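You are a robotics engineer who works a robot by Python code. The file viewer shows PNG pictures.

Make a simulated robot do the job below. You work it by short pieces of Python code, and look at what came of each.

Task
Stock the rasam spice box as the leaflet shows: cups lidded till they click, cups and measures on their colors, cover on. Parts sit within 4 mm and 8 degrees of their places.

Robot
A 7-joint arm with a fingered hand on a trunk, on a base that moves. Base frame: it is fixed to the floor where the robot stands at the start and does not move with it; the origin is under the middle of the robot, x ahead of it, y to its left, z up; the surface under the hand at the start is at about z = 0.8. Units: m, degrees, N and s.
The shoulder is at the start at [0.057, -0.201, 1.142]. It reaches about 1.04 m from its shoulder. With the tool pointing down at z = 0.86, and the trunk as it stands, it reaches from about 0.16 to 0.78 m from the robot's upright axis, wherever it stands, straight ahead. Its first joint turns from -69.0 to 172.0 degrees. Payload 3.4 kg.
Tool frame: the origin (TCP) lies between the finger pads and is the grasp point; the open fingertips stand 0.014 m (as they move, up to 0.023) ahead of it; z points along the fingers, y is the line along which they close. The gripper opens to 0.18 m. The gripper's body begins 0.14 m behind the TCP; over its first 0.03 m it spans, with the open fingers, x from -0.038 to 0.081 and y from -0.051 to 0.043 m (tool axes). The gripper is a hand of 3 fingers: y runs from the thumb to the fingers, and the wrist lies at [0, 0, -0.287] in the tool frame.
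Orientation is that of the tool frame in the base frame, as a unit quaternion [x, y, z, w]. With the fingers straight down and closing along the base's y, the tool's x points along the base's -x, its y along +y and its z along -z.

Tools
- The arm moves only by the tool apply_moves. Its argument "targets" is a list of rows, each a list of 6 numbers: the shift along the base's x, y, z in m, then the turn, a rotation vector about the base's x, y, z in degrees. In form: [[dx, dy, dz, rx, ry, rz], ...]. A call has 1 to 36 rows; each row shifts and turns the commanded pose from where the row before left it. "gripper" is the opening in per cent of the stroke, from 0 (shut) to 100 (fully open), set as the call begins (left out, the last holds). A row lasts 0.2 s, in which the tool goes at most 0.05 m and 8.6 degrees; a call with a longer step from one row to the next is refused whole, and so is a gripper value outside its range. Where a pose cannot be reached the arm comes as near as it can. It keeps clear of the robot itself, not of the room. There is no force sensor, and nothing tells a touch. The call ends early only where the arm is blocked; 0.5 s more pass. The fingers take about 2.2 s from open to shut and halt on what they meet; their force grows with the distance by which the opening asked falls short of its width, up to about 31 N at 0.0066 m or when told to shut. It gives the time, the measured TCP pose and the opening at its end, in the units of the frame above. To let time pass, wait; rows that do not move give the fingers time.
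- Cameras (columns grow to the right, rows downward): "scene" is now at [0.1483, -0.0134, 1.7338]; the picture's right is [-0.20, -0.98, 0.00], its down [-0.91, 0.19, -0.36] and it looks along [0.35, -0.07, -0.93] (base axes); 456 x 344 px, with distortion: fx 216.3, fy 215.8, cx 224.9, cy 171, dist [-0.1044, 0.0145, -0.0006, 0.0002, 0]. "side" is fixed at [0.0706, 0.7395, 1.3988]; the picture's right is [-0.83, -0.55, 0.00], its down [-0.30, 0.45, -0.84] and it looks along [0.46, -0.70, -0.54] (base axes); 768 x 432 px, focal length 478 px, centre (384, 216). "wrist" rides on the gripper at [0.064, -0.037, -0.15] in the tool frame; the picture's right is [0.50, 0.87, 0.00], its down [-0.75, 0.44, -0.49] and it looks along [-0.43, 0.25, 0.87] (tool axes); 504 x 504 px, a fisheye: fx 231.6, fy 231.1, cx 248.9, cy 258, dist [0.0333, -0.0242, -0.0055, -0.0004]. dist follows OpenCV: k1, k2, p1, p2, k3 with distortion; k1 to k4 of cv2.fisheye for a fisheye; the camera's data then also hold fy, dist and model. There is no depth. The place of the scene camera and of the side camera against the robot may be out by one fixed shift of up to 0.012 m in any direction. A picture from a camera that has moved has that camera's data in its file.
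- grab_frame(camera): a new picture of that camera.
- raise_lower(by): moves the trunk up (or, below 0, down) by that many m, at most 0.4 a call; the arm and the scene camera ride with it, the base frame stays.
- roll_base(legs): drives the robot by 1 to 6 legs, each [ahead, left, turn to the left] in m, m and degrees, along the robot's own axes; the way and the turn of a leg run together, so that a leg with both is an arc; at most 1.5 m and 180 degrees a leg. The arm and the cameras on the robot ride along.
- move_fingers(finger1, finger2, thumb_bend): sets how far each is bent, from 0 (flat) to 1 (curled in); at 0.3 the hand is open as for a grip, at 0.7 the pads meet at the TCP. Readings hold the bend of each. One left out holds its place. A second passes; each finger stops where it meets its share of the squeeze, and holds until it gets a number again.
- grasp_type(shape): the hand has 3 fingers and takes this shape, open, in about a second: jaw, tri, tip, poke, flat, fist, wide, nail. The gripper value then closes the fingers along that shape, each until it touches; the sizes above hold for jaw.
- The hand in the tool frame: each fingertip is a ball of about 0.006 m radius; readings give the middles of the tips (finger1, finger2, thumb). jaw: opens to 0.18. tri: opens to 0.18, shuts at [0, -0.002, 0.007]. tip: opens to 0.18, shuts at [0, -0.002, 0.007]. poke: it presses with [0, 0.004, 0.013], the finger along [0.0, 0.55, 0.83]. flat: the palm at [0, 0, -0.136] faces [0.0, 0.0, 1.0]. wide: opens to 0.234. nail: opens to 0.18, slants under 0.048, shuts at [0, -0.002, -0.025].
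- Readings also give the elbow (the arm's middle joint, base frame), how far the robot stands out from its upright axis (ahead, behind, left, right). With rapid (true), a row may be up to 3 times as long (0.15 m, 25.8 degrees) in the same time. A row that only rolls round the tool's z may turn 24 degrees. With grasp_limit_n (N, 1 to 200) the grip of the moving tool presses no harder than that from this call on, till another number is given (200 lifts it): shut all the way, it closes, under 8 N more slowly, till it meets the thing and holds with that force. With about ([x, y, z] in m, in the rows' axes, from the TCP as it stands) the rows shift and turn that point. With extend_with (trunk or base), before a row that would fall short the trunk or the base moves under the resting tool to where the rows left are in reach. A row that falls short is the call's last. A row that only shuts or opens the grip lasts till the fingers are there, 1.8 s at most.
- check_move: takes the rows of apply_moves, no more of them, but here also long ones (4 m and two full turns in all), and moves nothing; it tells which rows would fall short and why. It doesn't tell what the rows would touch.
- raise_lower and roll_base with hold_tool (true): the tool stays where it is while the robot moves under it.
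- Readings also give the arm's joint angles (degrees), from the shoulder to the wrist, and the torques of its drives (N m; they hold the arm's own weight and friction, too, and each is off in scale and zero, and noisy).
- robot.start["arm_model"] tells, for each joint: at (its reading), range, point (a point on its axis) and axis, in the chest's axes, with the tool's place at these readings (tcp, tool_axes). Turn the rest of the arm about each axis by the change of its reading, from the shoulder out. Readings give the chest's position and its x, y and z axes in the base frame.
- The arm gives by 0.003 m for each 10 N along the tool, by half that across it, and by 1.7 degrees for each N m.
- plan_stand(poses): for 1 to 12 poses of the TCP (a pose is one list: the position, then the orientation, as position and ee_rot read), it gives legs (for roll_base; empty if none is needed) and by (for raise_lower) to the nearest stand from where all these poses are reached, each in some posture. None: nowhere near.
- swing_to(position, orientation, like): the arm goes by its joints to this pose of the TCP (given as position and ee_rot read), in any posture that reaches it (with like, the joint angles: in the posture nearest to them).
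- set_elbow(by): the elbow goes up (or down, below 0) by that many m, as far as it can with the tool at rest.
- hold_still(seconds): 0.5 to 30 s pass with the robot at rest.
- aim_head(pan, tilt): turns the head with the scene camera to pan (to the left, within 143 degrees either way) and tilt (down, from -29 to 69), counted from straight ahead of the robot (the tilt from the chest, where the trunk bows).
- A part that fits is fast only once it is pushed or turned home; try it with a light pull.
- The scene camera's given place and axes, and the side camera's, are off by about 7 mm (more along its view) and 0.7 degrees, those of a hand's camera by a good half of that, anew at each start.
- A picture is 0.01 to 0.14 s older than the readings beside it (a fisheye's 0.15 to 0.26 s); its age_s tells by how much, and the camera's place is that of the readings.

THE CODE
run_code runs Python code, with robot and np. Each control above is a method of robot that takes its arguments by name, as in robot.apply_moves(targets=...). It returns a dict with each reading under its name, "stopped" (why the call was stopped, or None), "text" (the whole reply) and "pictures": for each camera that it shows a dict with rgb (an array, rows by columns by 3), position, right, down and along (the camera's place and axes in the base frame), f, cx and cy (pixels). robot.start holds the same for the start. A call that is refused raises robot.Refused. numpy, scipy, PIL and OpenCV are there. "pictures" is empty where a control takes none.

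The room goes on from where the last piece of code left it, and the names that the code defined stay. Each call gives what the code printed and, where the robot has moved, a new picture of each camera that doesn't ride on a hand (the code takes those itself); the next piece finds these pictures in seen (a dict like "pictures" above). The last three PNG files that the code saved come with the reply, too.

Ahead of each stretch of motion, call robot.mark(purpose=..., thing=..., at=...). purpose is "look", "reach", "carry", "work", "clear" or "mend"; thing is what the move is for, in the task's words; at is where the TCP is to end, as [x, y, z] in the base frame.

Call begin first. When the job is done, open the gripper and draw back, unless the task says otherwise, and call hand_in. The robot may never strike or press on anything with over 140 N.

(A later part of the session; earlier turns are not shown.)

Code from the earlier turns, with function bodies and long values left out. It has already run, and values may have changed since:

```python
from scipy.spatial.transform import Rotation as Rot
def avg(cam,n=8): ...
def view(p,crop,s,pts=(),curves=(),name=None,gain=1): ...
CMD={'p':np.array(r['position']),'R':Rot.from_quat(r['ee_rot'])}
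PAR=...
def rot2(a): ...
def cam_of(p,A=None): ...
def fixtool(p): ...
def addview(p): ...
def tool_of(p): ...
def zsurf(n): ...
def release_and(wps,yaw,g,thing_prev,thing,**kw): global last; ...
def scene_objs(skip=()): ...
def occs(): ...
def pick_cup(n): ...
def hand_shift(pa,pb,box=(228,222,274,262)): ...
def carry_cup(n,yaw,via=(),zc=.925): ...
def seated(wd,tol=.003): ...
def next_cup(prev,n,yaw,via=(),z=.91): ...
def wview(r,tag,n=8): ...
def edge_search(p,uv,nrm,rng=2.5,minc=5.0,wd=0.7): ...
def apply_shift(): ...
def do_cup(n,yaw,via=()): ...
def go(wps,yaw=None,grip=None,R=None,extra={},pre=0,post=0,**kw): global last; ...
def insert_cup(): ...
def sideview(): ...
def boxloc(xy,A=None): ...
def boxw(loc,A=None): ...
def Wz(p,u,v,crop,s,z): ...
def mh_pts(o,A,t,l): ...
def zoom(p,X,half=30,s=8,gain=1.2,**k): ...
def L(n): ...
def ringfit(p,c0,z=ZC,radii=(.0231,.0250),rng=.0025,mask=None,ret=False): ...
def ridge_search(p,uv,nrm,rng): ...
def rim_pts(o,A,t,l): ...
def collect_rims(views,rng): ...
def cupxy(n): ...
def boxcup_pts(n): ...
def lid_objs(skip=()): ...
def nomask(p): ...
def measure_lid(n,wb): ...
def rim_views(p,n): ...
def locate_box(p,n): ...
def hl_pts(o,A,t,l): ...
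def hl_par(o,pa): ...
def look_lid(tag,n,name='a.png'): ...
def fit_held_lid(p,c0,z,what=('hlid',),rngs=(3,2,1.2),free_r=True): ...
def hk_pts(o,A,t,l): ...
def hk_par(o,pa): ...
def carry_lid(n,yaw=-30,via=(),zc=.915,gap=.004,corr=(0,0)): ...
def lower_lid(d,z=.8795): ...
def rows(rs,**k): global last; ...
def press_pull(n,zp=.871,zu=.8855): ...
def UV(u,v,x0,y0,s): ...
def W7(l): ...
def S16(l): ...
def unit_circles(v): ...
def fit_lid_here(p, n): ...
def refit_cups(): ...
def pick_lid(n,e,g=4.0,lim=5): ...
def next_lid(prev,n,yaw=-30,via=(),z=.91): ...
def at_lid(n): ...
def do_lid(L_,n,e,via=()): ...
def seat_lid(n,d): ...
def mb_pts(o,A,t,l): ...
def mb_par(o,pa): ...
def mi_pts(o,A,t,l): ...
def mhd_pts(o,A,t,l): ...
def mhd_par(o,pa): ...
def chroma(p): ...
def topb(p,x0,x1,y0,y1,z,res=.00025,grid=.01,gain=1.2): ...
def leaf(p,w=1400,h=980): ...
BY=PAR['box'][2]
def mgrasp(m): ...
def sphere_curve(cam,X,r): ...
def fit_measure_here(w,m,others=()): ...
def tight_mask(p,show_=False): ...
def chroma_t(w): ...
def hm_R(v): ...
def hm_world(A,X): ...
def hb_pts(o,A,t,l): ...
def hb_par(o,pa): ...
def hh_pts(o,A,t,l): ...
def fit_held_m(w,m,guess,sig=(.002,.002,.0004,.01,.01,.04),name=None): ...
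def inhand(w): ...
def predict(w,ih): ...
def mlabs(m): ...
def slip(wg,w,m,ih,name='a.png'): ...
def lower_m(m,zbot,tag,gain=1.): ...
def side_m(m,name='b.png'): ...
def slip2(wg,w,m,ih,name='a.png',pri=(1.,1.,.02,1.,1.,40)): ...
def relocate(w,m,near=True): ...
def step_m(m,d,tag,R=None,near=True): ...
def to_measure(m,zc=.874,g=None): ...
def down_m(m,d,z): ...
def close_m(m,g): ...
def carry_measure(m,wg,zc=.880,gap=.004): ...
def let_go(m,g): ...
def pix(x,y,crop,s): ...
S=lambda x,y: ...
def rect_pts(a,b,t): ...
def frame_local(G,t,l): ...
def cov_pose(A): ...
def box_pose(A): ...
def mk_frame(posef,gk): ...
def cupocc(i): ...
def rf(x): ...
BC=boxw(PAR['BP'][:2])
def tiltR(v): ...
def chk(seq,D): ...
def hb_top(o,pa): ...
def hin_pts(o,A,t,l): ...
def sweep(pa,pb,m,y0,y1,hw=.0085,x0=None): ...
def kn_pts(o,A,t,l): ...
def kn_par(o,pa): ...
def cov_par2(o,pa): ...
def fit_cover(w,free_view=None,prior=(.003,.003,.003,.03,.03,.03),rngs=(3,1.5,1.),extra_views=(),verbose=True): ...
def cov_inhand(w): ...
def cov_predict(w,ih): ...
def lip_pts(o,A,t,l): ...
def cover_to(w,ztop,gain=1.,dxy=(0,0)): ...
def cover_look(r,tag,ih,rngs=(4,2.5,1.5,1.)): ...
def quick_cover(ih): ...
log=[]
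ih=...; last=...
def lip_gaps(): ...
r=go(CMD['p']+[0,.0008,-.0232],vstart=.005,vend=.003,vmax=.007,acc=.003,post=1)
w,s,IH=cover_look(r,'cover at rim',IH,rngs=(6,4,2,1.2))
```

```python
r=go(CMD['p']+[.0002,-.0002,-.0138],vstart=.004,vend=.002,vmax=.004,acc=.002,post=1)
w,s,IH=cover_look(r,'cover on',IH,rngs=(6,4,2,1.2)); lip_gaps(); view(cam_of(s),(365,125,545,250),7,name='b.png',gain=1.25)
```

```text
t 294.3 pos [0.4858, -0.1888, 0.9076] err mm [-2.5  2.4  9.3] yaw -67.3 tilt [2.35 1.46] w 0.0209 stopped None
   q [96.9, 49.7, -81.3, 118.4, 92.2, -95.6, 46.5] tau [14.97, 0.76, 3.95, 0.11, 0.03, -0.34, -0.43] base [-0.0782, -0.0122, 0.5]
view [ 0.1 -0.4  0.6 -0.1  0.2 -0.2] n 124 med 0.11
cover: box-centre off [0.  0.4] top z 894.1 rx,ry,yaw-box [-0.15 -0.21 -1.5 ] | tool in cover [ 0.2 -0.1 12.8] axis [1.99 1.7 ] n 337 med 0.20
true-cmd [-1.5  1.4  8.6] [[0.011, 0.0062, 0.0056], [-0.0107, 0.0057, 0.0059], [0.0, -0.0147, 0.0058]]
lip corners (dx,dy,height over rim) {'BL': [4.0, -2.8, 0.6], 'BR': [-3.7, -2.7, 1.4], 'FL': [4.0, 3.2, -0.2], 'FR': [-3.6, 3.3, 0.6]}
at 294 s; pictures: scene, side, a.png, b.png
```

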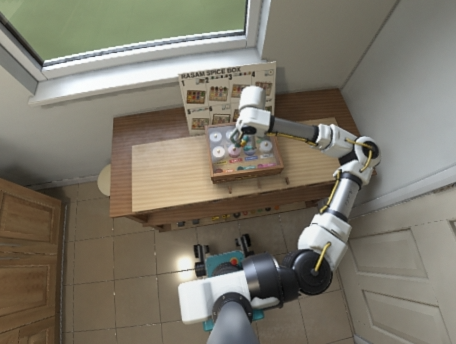

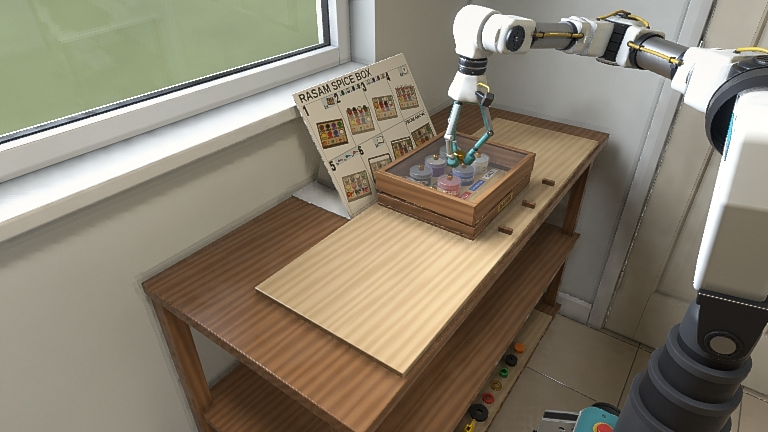

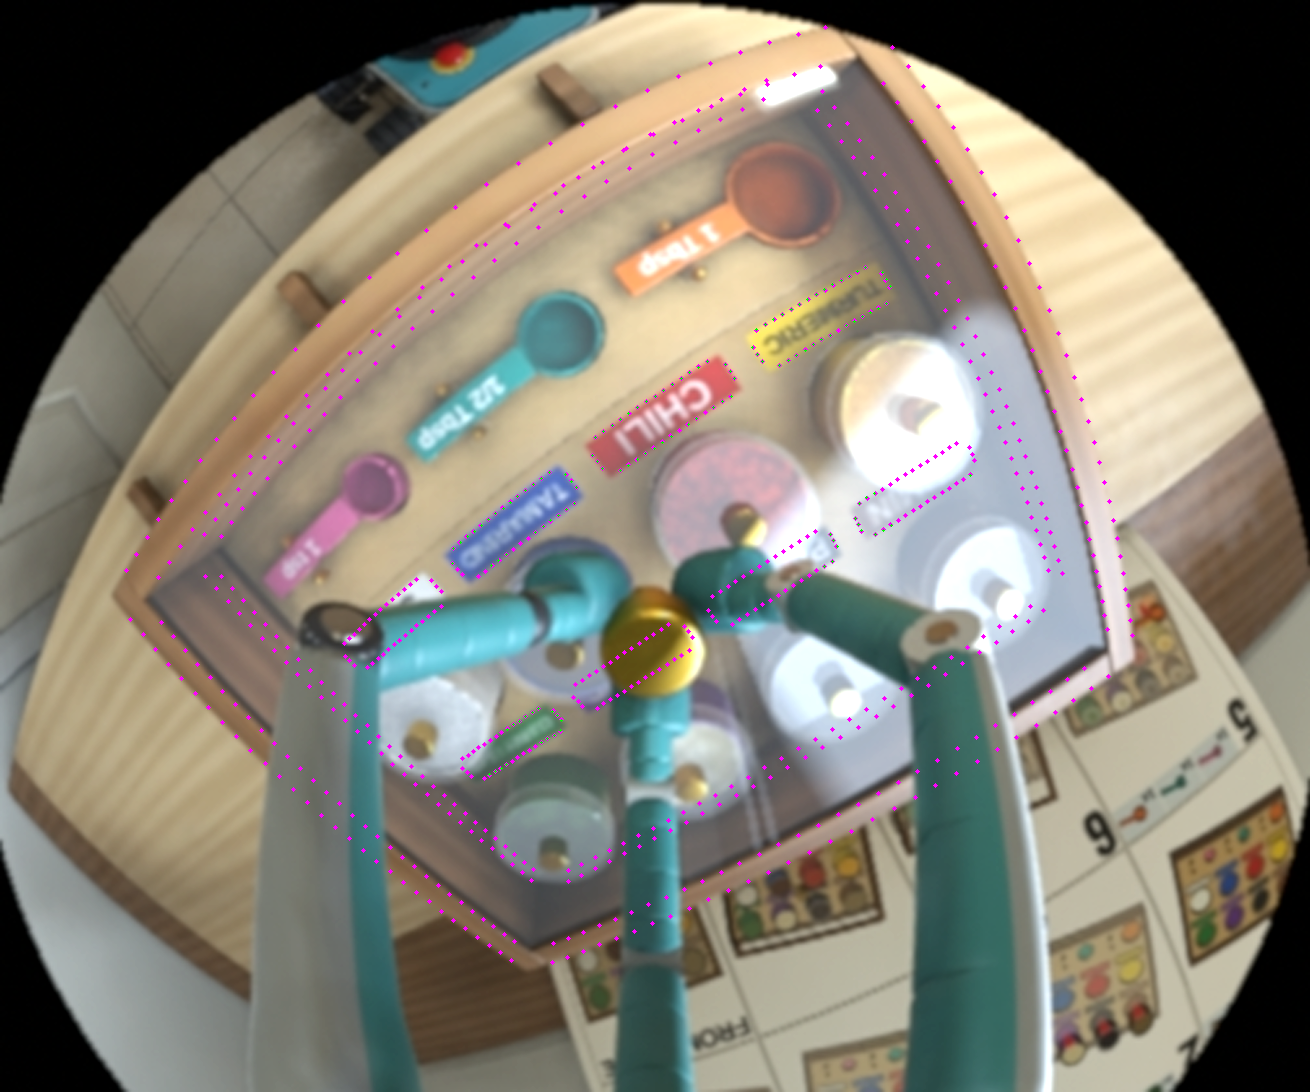

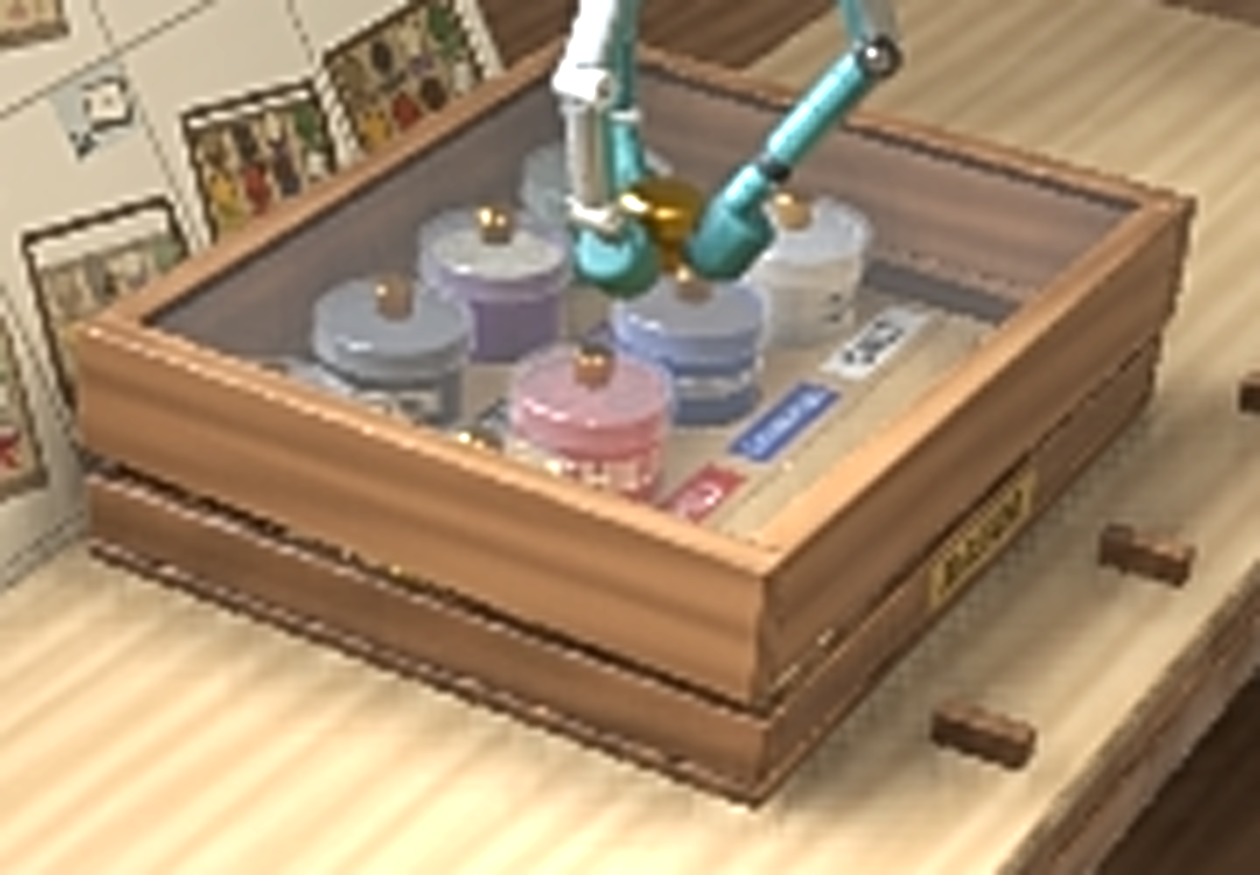

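```python
robot.mark(purpose='mend',thing='cover',at=[float(BC[0]),float(BC[1]),.900])
r=rows([[0,0,.003],[.0006,-.0006,.0025],[.0017,-.0017,0],[.0017,-.0017,-.0005],[0,0,0]])
w,s,IH=cover_look(r,'cover corner',IH,rngs=(6,4,2,1.2)); lip_gaps(); view(cam_of(s),(365,125,545,250),7,name='b.png',gain=1.25)
```

```text
t 295.5 pos [0.4897, -0.191, 0.9087] err mm [-2.6  4.2  5.4] yaw -67.1 tilt [2.   1.56] w 0.0209 stopped None
   q [96.9, 49.8, -81.1, 117.7, 92.5, -95.8, 45.7] tau [19.98, 3.4, 7.6, -1.7, -1.81, -1.02, -0.28] base [-0.0782, -0.0122, 0.5]
view [ 0.8 -1.4 -0.4 -1.1 -0.7 -0.1] n 117 med 0.13
cover: box-centre off [ 0.7 -0.6] top z 894.1 rx,ry,yaw-box [-0.01 -0.04 -1.38] | tool in cover [ 1.1 -0.3 12.9] axis [1.79 1.69] n 333 med 0.19
true-cmd [-4.   4.1  3.8] [[0.0121, 0.0049, 0.0067], [-0.0093, 0.0048, 0.006], [-0.0004, -0.0151, 0.0067]]
lip corners (dx,dy,height over rim) {'BL': [4.2, -3.5, 0.6], 'BR': [-2.8, -3.4, 0.7], 'FL': [4.3, 2.1, 0.5], 'FR': [-2.8, 2.2, 0.5]}
at 295 s; pictures: scene, side, a.png, b.png
```

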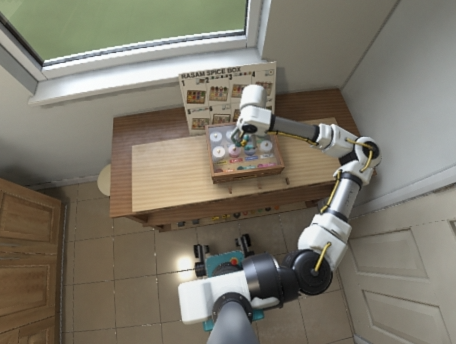

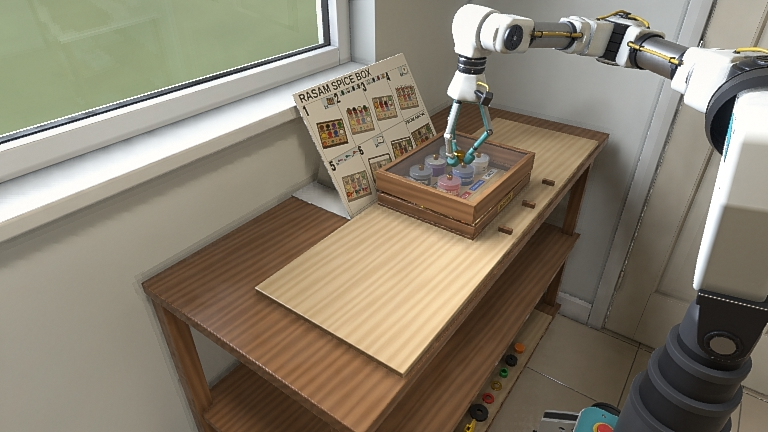

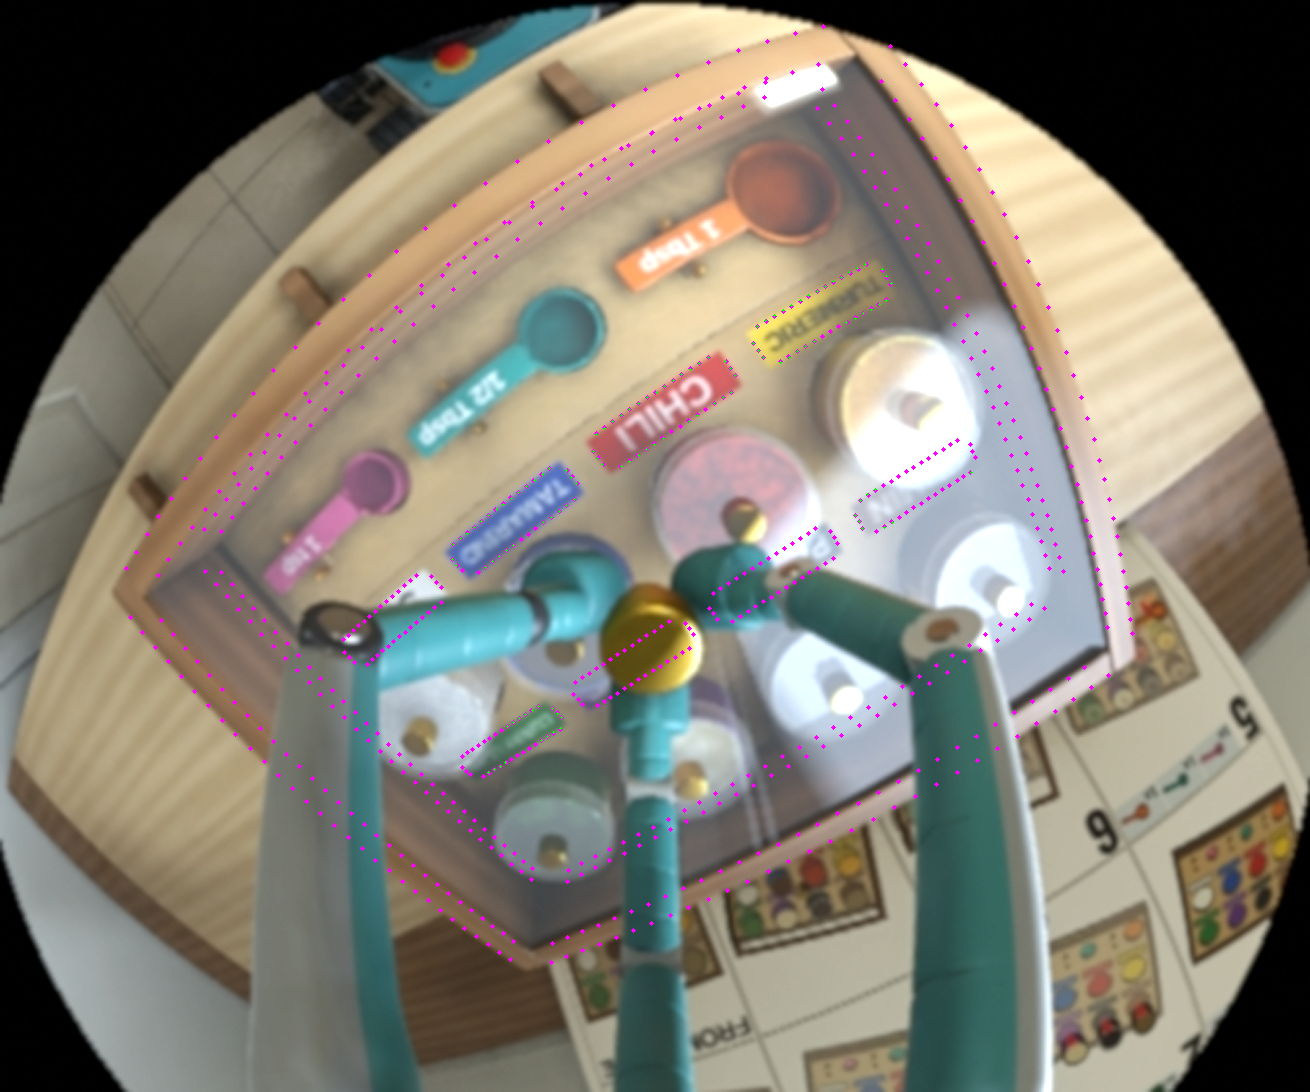

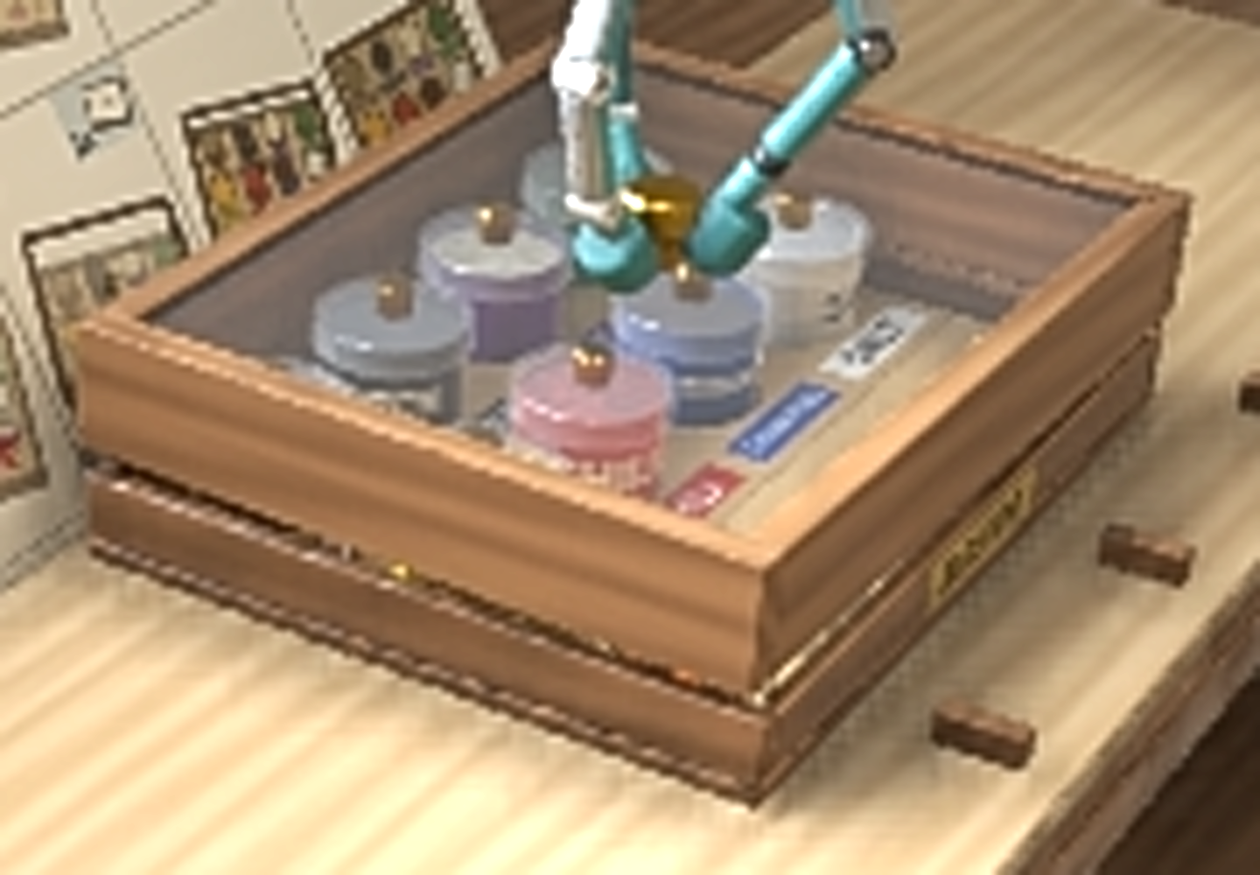

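```python
r=rows([[0,0,.0011,0,0,.8],[0,0,.0011,0,0,.7],[0,0,0]])
w,s,IH=cover_look(r,'cover corner b',IH,rngs=(6,4,2,1.2)); lip_gaps(); view(cam_of(s),(365,125,545,250),7,name='b.png',gain=1.25)
```

```text
t 296.2 pos [0.4919, -0.1918, 0.9088] err mm [-0.4  3.4  3.3] yaw -65.9 tilt [1.82 1.55] w 0.0208 stopped None
   q [98.5, 50.0, -82.2, 117.5, 93.4, -95.3, 44.2] tau [22.9, 2.42, 8.43, -0.2, -1.33, -0.58, -0.18] base [-0.0783, -0.0123, 0.5]
view [ 0.3 -0.7  0.3 -0.9  1.4 -4.4] n 130 med 0.29
cover: box-centre off [ 2.8 -2.6] top z 894.0 rx,ry,yaw-box [-0.01 -0.13 -0.84] | tool in cover [ 1.4 -0.1 13.1] axis [1.61 1.83] n 341 med 0.11
true-cmd [-1.6  2.1  1.6] [[0.0104, 0.0057, 0.0058], [-0.0111, 0.0057, 0.006], [-0.0004, -0.0151, 0.0067]]
lip corners (dx,dy,height over rim) {'BL': [5.1, -4.4, 0.7], 'BR': [0.8, -4.3, 0.7], 'FL': [5.1, -1.0, 0.1], 'FR': [0.8, -0.9, 0.2]}
at 296 s; pictures: scene, side, a.png, b.png
```

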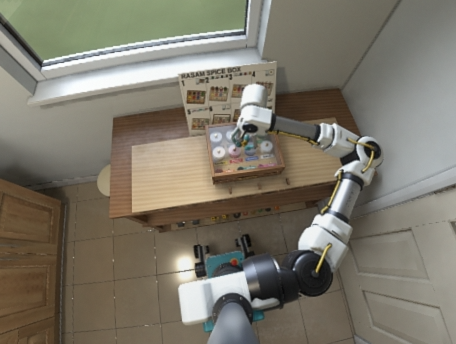

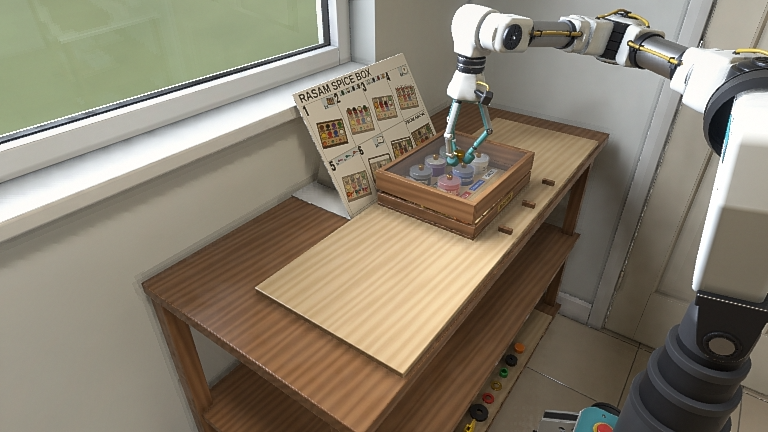

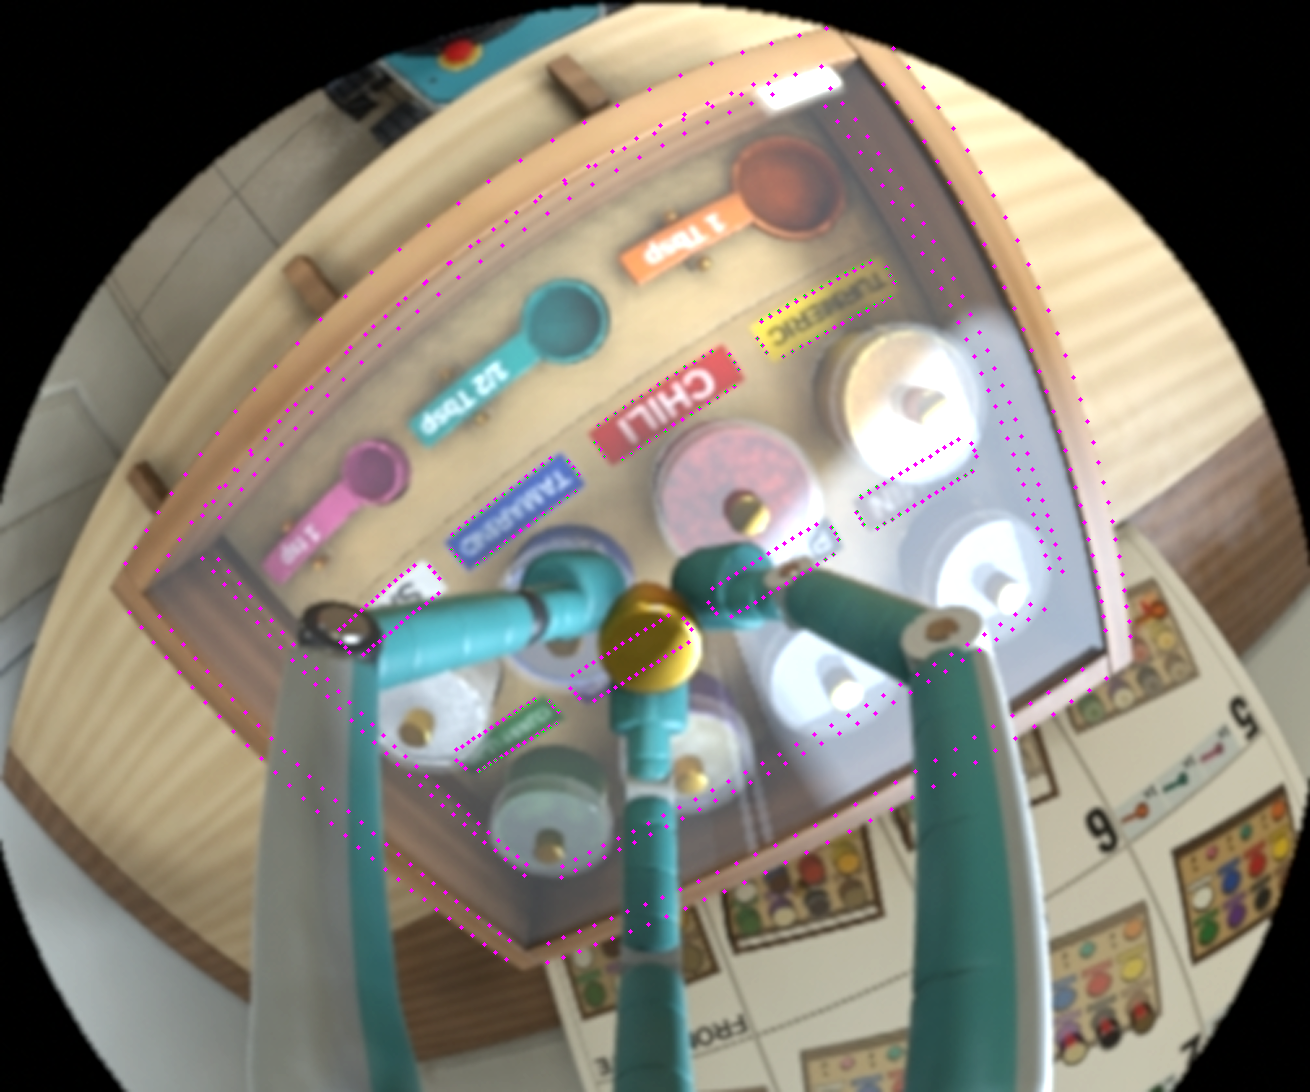

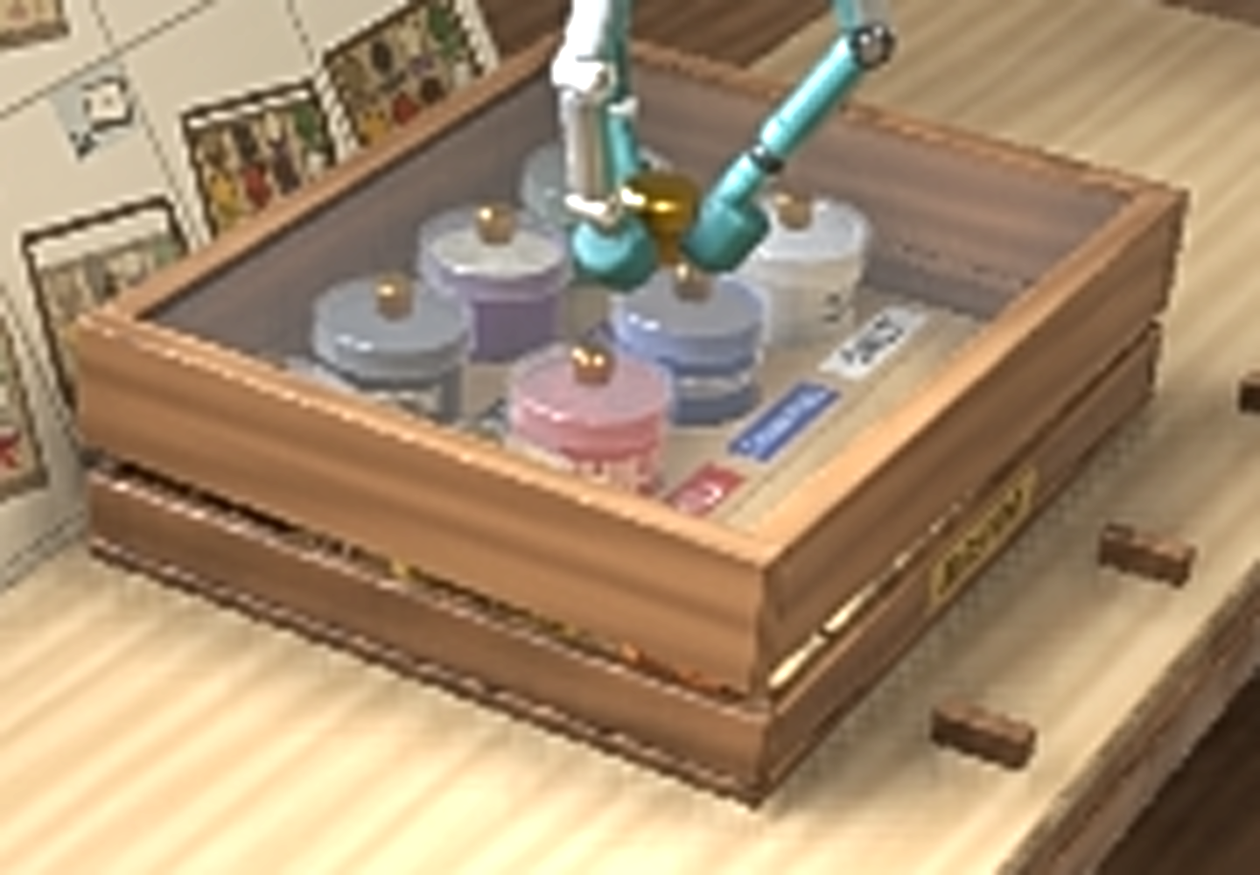

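```python
ax=np.r_[rot2(BY)@[-.78,-.62],0]
r=rows([np.r_[0,0,-.0003,ax*.8],np.r_[0,0,-.0003,ax*.8],np.r_[-.0012,.0012,0,0,0,0],np.r_[-.0018,.0018,0,0,0,0],np.r_[-.0018,.0018,0,0,0,0],np.r_[-.0016,.0018,0,0,0,0],np.zeros(6)])
w,s,IH=cover_look(r,'cover corner c',IH,rngs=(6,4,2,1.2)); lip_gaps(); view(cam_of(s),(365,125,545,250),7,name='b.png',gain=1.25)
```

```text
t 297.8 pos [0.4849, -0.1878, 0.9061] err mm [-1.   0.8  1.2] yaw -65.9 tilt [2.73 0.42] w 0.0201 stopped None
   q [98.5, 49.6, -82.6, 119.8, 92.0, -95.7, 46.6] tau [24.09, -0.45, 11.28, 1.77, -0.64, -0.07, -0.17] base [-0.0782, -0.0123, 0.5]
view [-0.   0.2  0.8  0.5 -0.   0.4] n 117 med 0.11
cover: box-centre off [-2.5  0.6] top z 891.1 rx,ry,yaw-box [-0.41 -1.1  -0.1 ] | tool in cover [ 1.3 -0.1 13.6] axis [1.53 0.84] n 346 med 0.12
true-cmd [-0.7 -0.9 -0.2] [[0.0104, 0.0057, 0.0058], [-0.0111, 0.0057, 0.006], [-0.0004, -0.0151, 0.0067]]
lip corners (dx,dy,height over rim) {'BL': [-1.3, -0.0, -1.2], 'BR': [-1.8, 0.0, 0.9], 'FL': [-1.2, 0.4, -5.7], 'FR': [-1.7, 0.4, -3.6]}
at 298 s; pictures: scene, side, a.png, b.png
```

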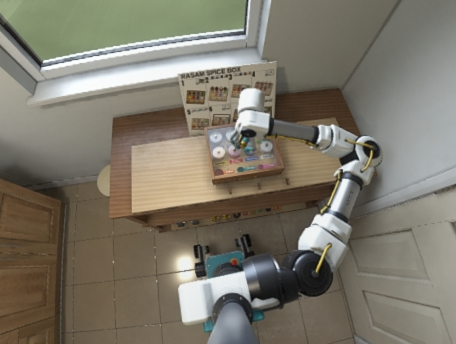

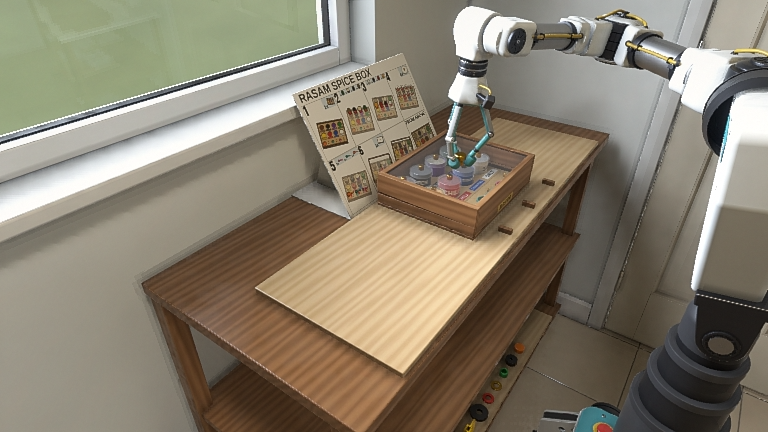

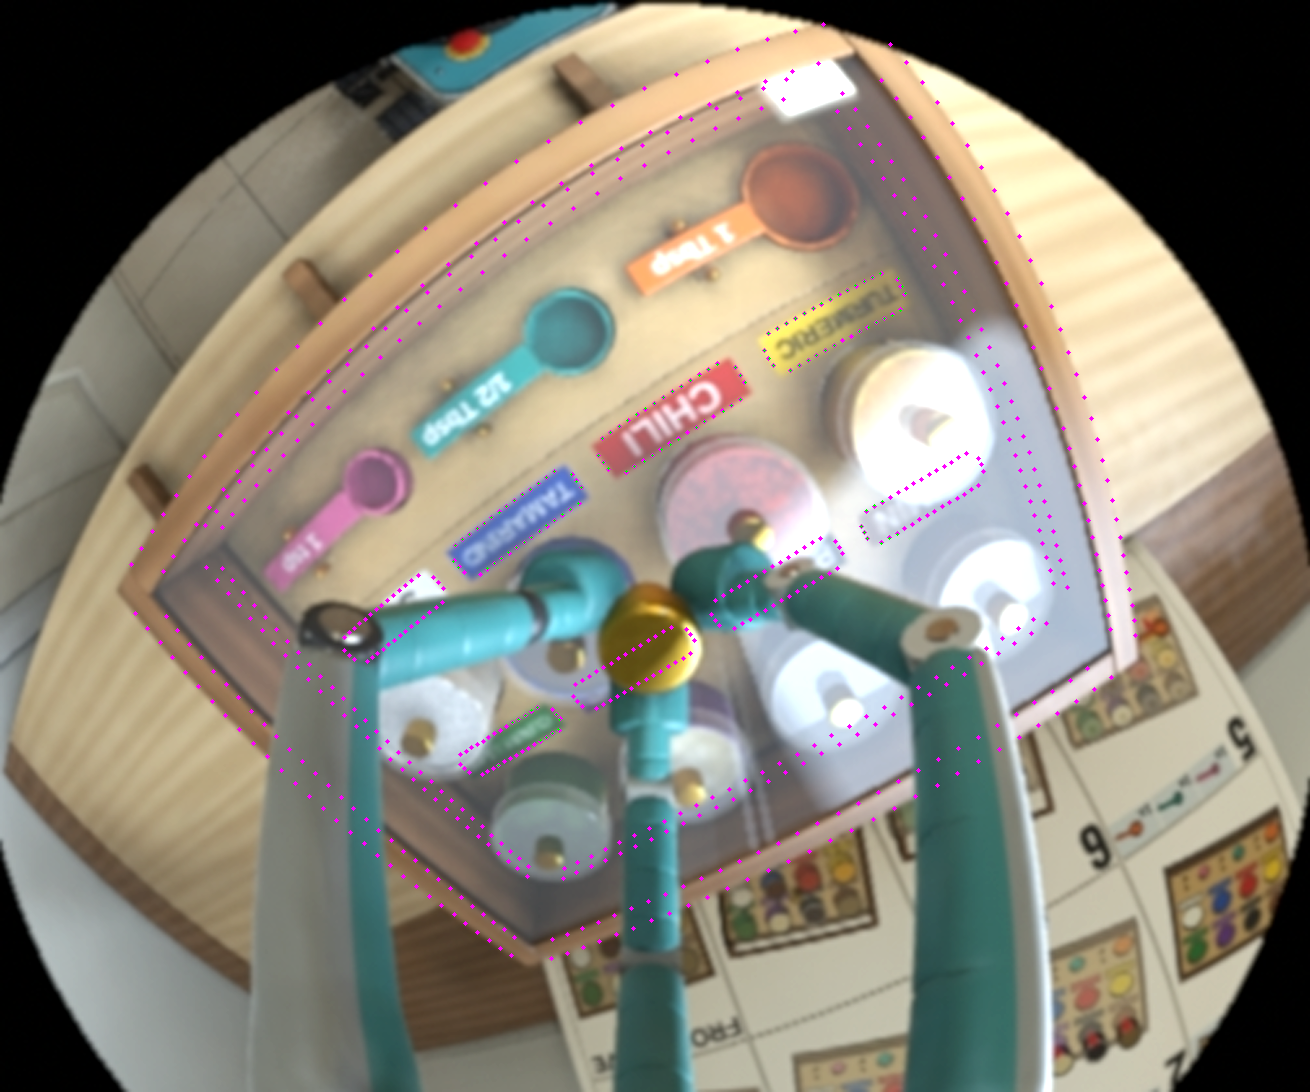

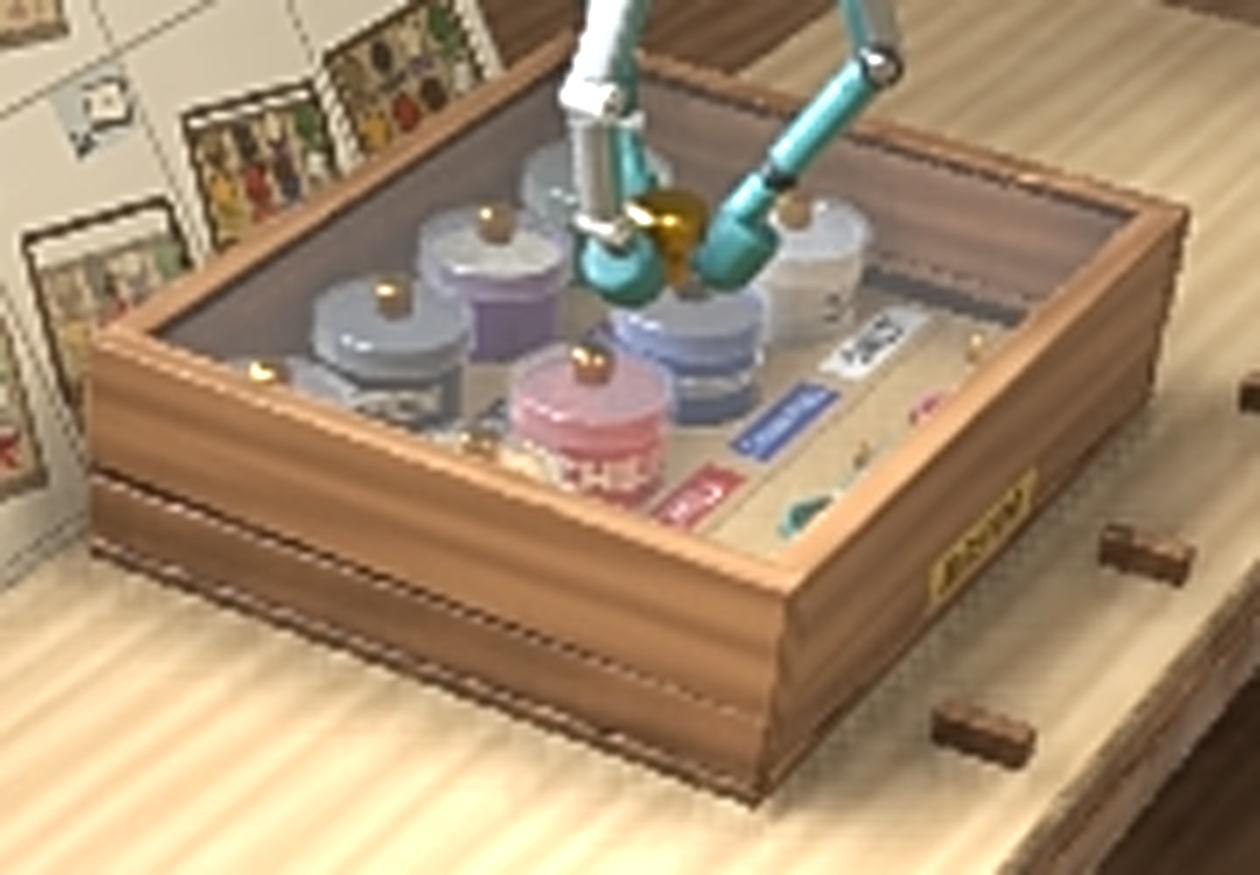

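```python
import inspect
robot.mark(purpose='carry',thing='cover',at=[0.4874,-0.189,0.8985])
r=rows([[0.0003,-0.0001,-0.0013,0.08,0.22,0]]*5+[[0]*6])
w,s,IH=cover_look(r,'cov_seat',IH,rngs=(6,4,2,1.2)); lip_gaps()
c,Rc=cov_pose(PAR); print(np.round(c*1000,1), np.round(Rot.from_matrix(Rc).as_rotvec(degrees=True),2))
view(cam_of(s),(365,125,545,250),7,name='c.png')
```

```text
t 299.1 pos [0.486, -0.1892, 0.9024] err mm [-1.4 -0.1  4. ] yaw -65.8 tilt [1.83 0.72] w 0.0202 stopped None
   q [98.0, 49.3, -82.6, 118.8, 92.3, -95.6, 45.9] tau [20.01, -1.32, 8.34, 0.58, -0.07, 0.09, -0.17] base [-0.0781, -0.0122, 0.5]
view [-0.1 -0.7  0.1 -0.4 -0.1  0.6] n 115 med 0.11
cover: box-centre off [-1.9  1.3] top z 888.0 rx,ry,yaw-box [-0.04 -0.33 -0.09] | tool in cover [ 1.1 -0.1 13.5] axis [1.63 0.85] n 351 med 0.11
true-cmd [-1.7  0.2  3.1] [[0.0104, 0.0057, 0.0058], [-0.0111, 0.0057, 0.006], [-0.0004, -0.0151, 0.0067]]
lip corners (dx,dy,height over rim) {'BL': [-1.4, 1.0, -5.0], 'BR': [-1.8, 1.0, -4.8], 'FL': [-1.4, 1.4, -6.3], 'FR': [-1.8, 1.4, -6.1]}
[ 484.7 -188.7  888. ] [-0.05 -0.32 -2.11]
at 299 s; pictures: scene, side, a.png, b.png, c.png
```

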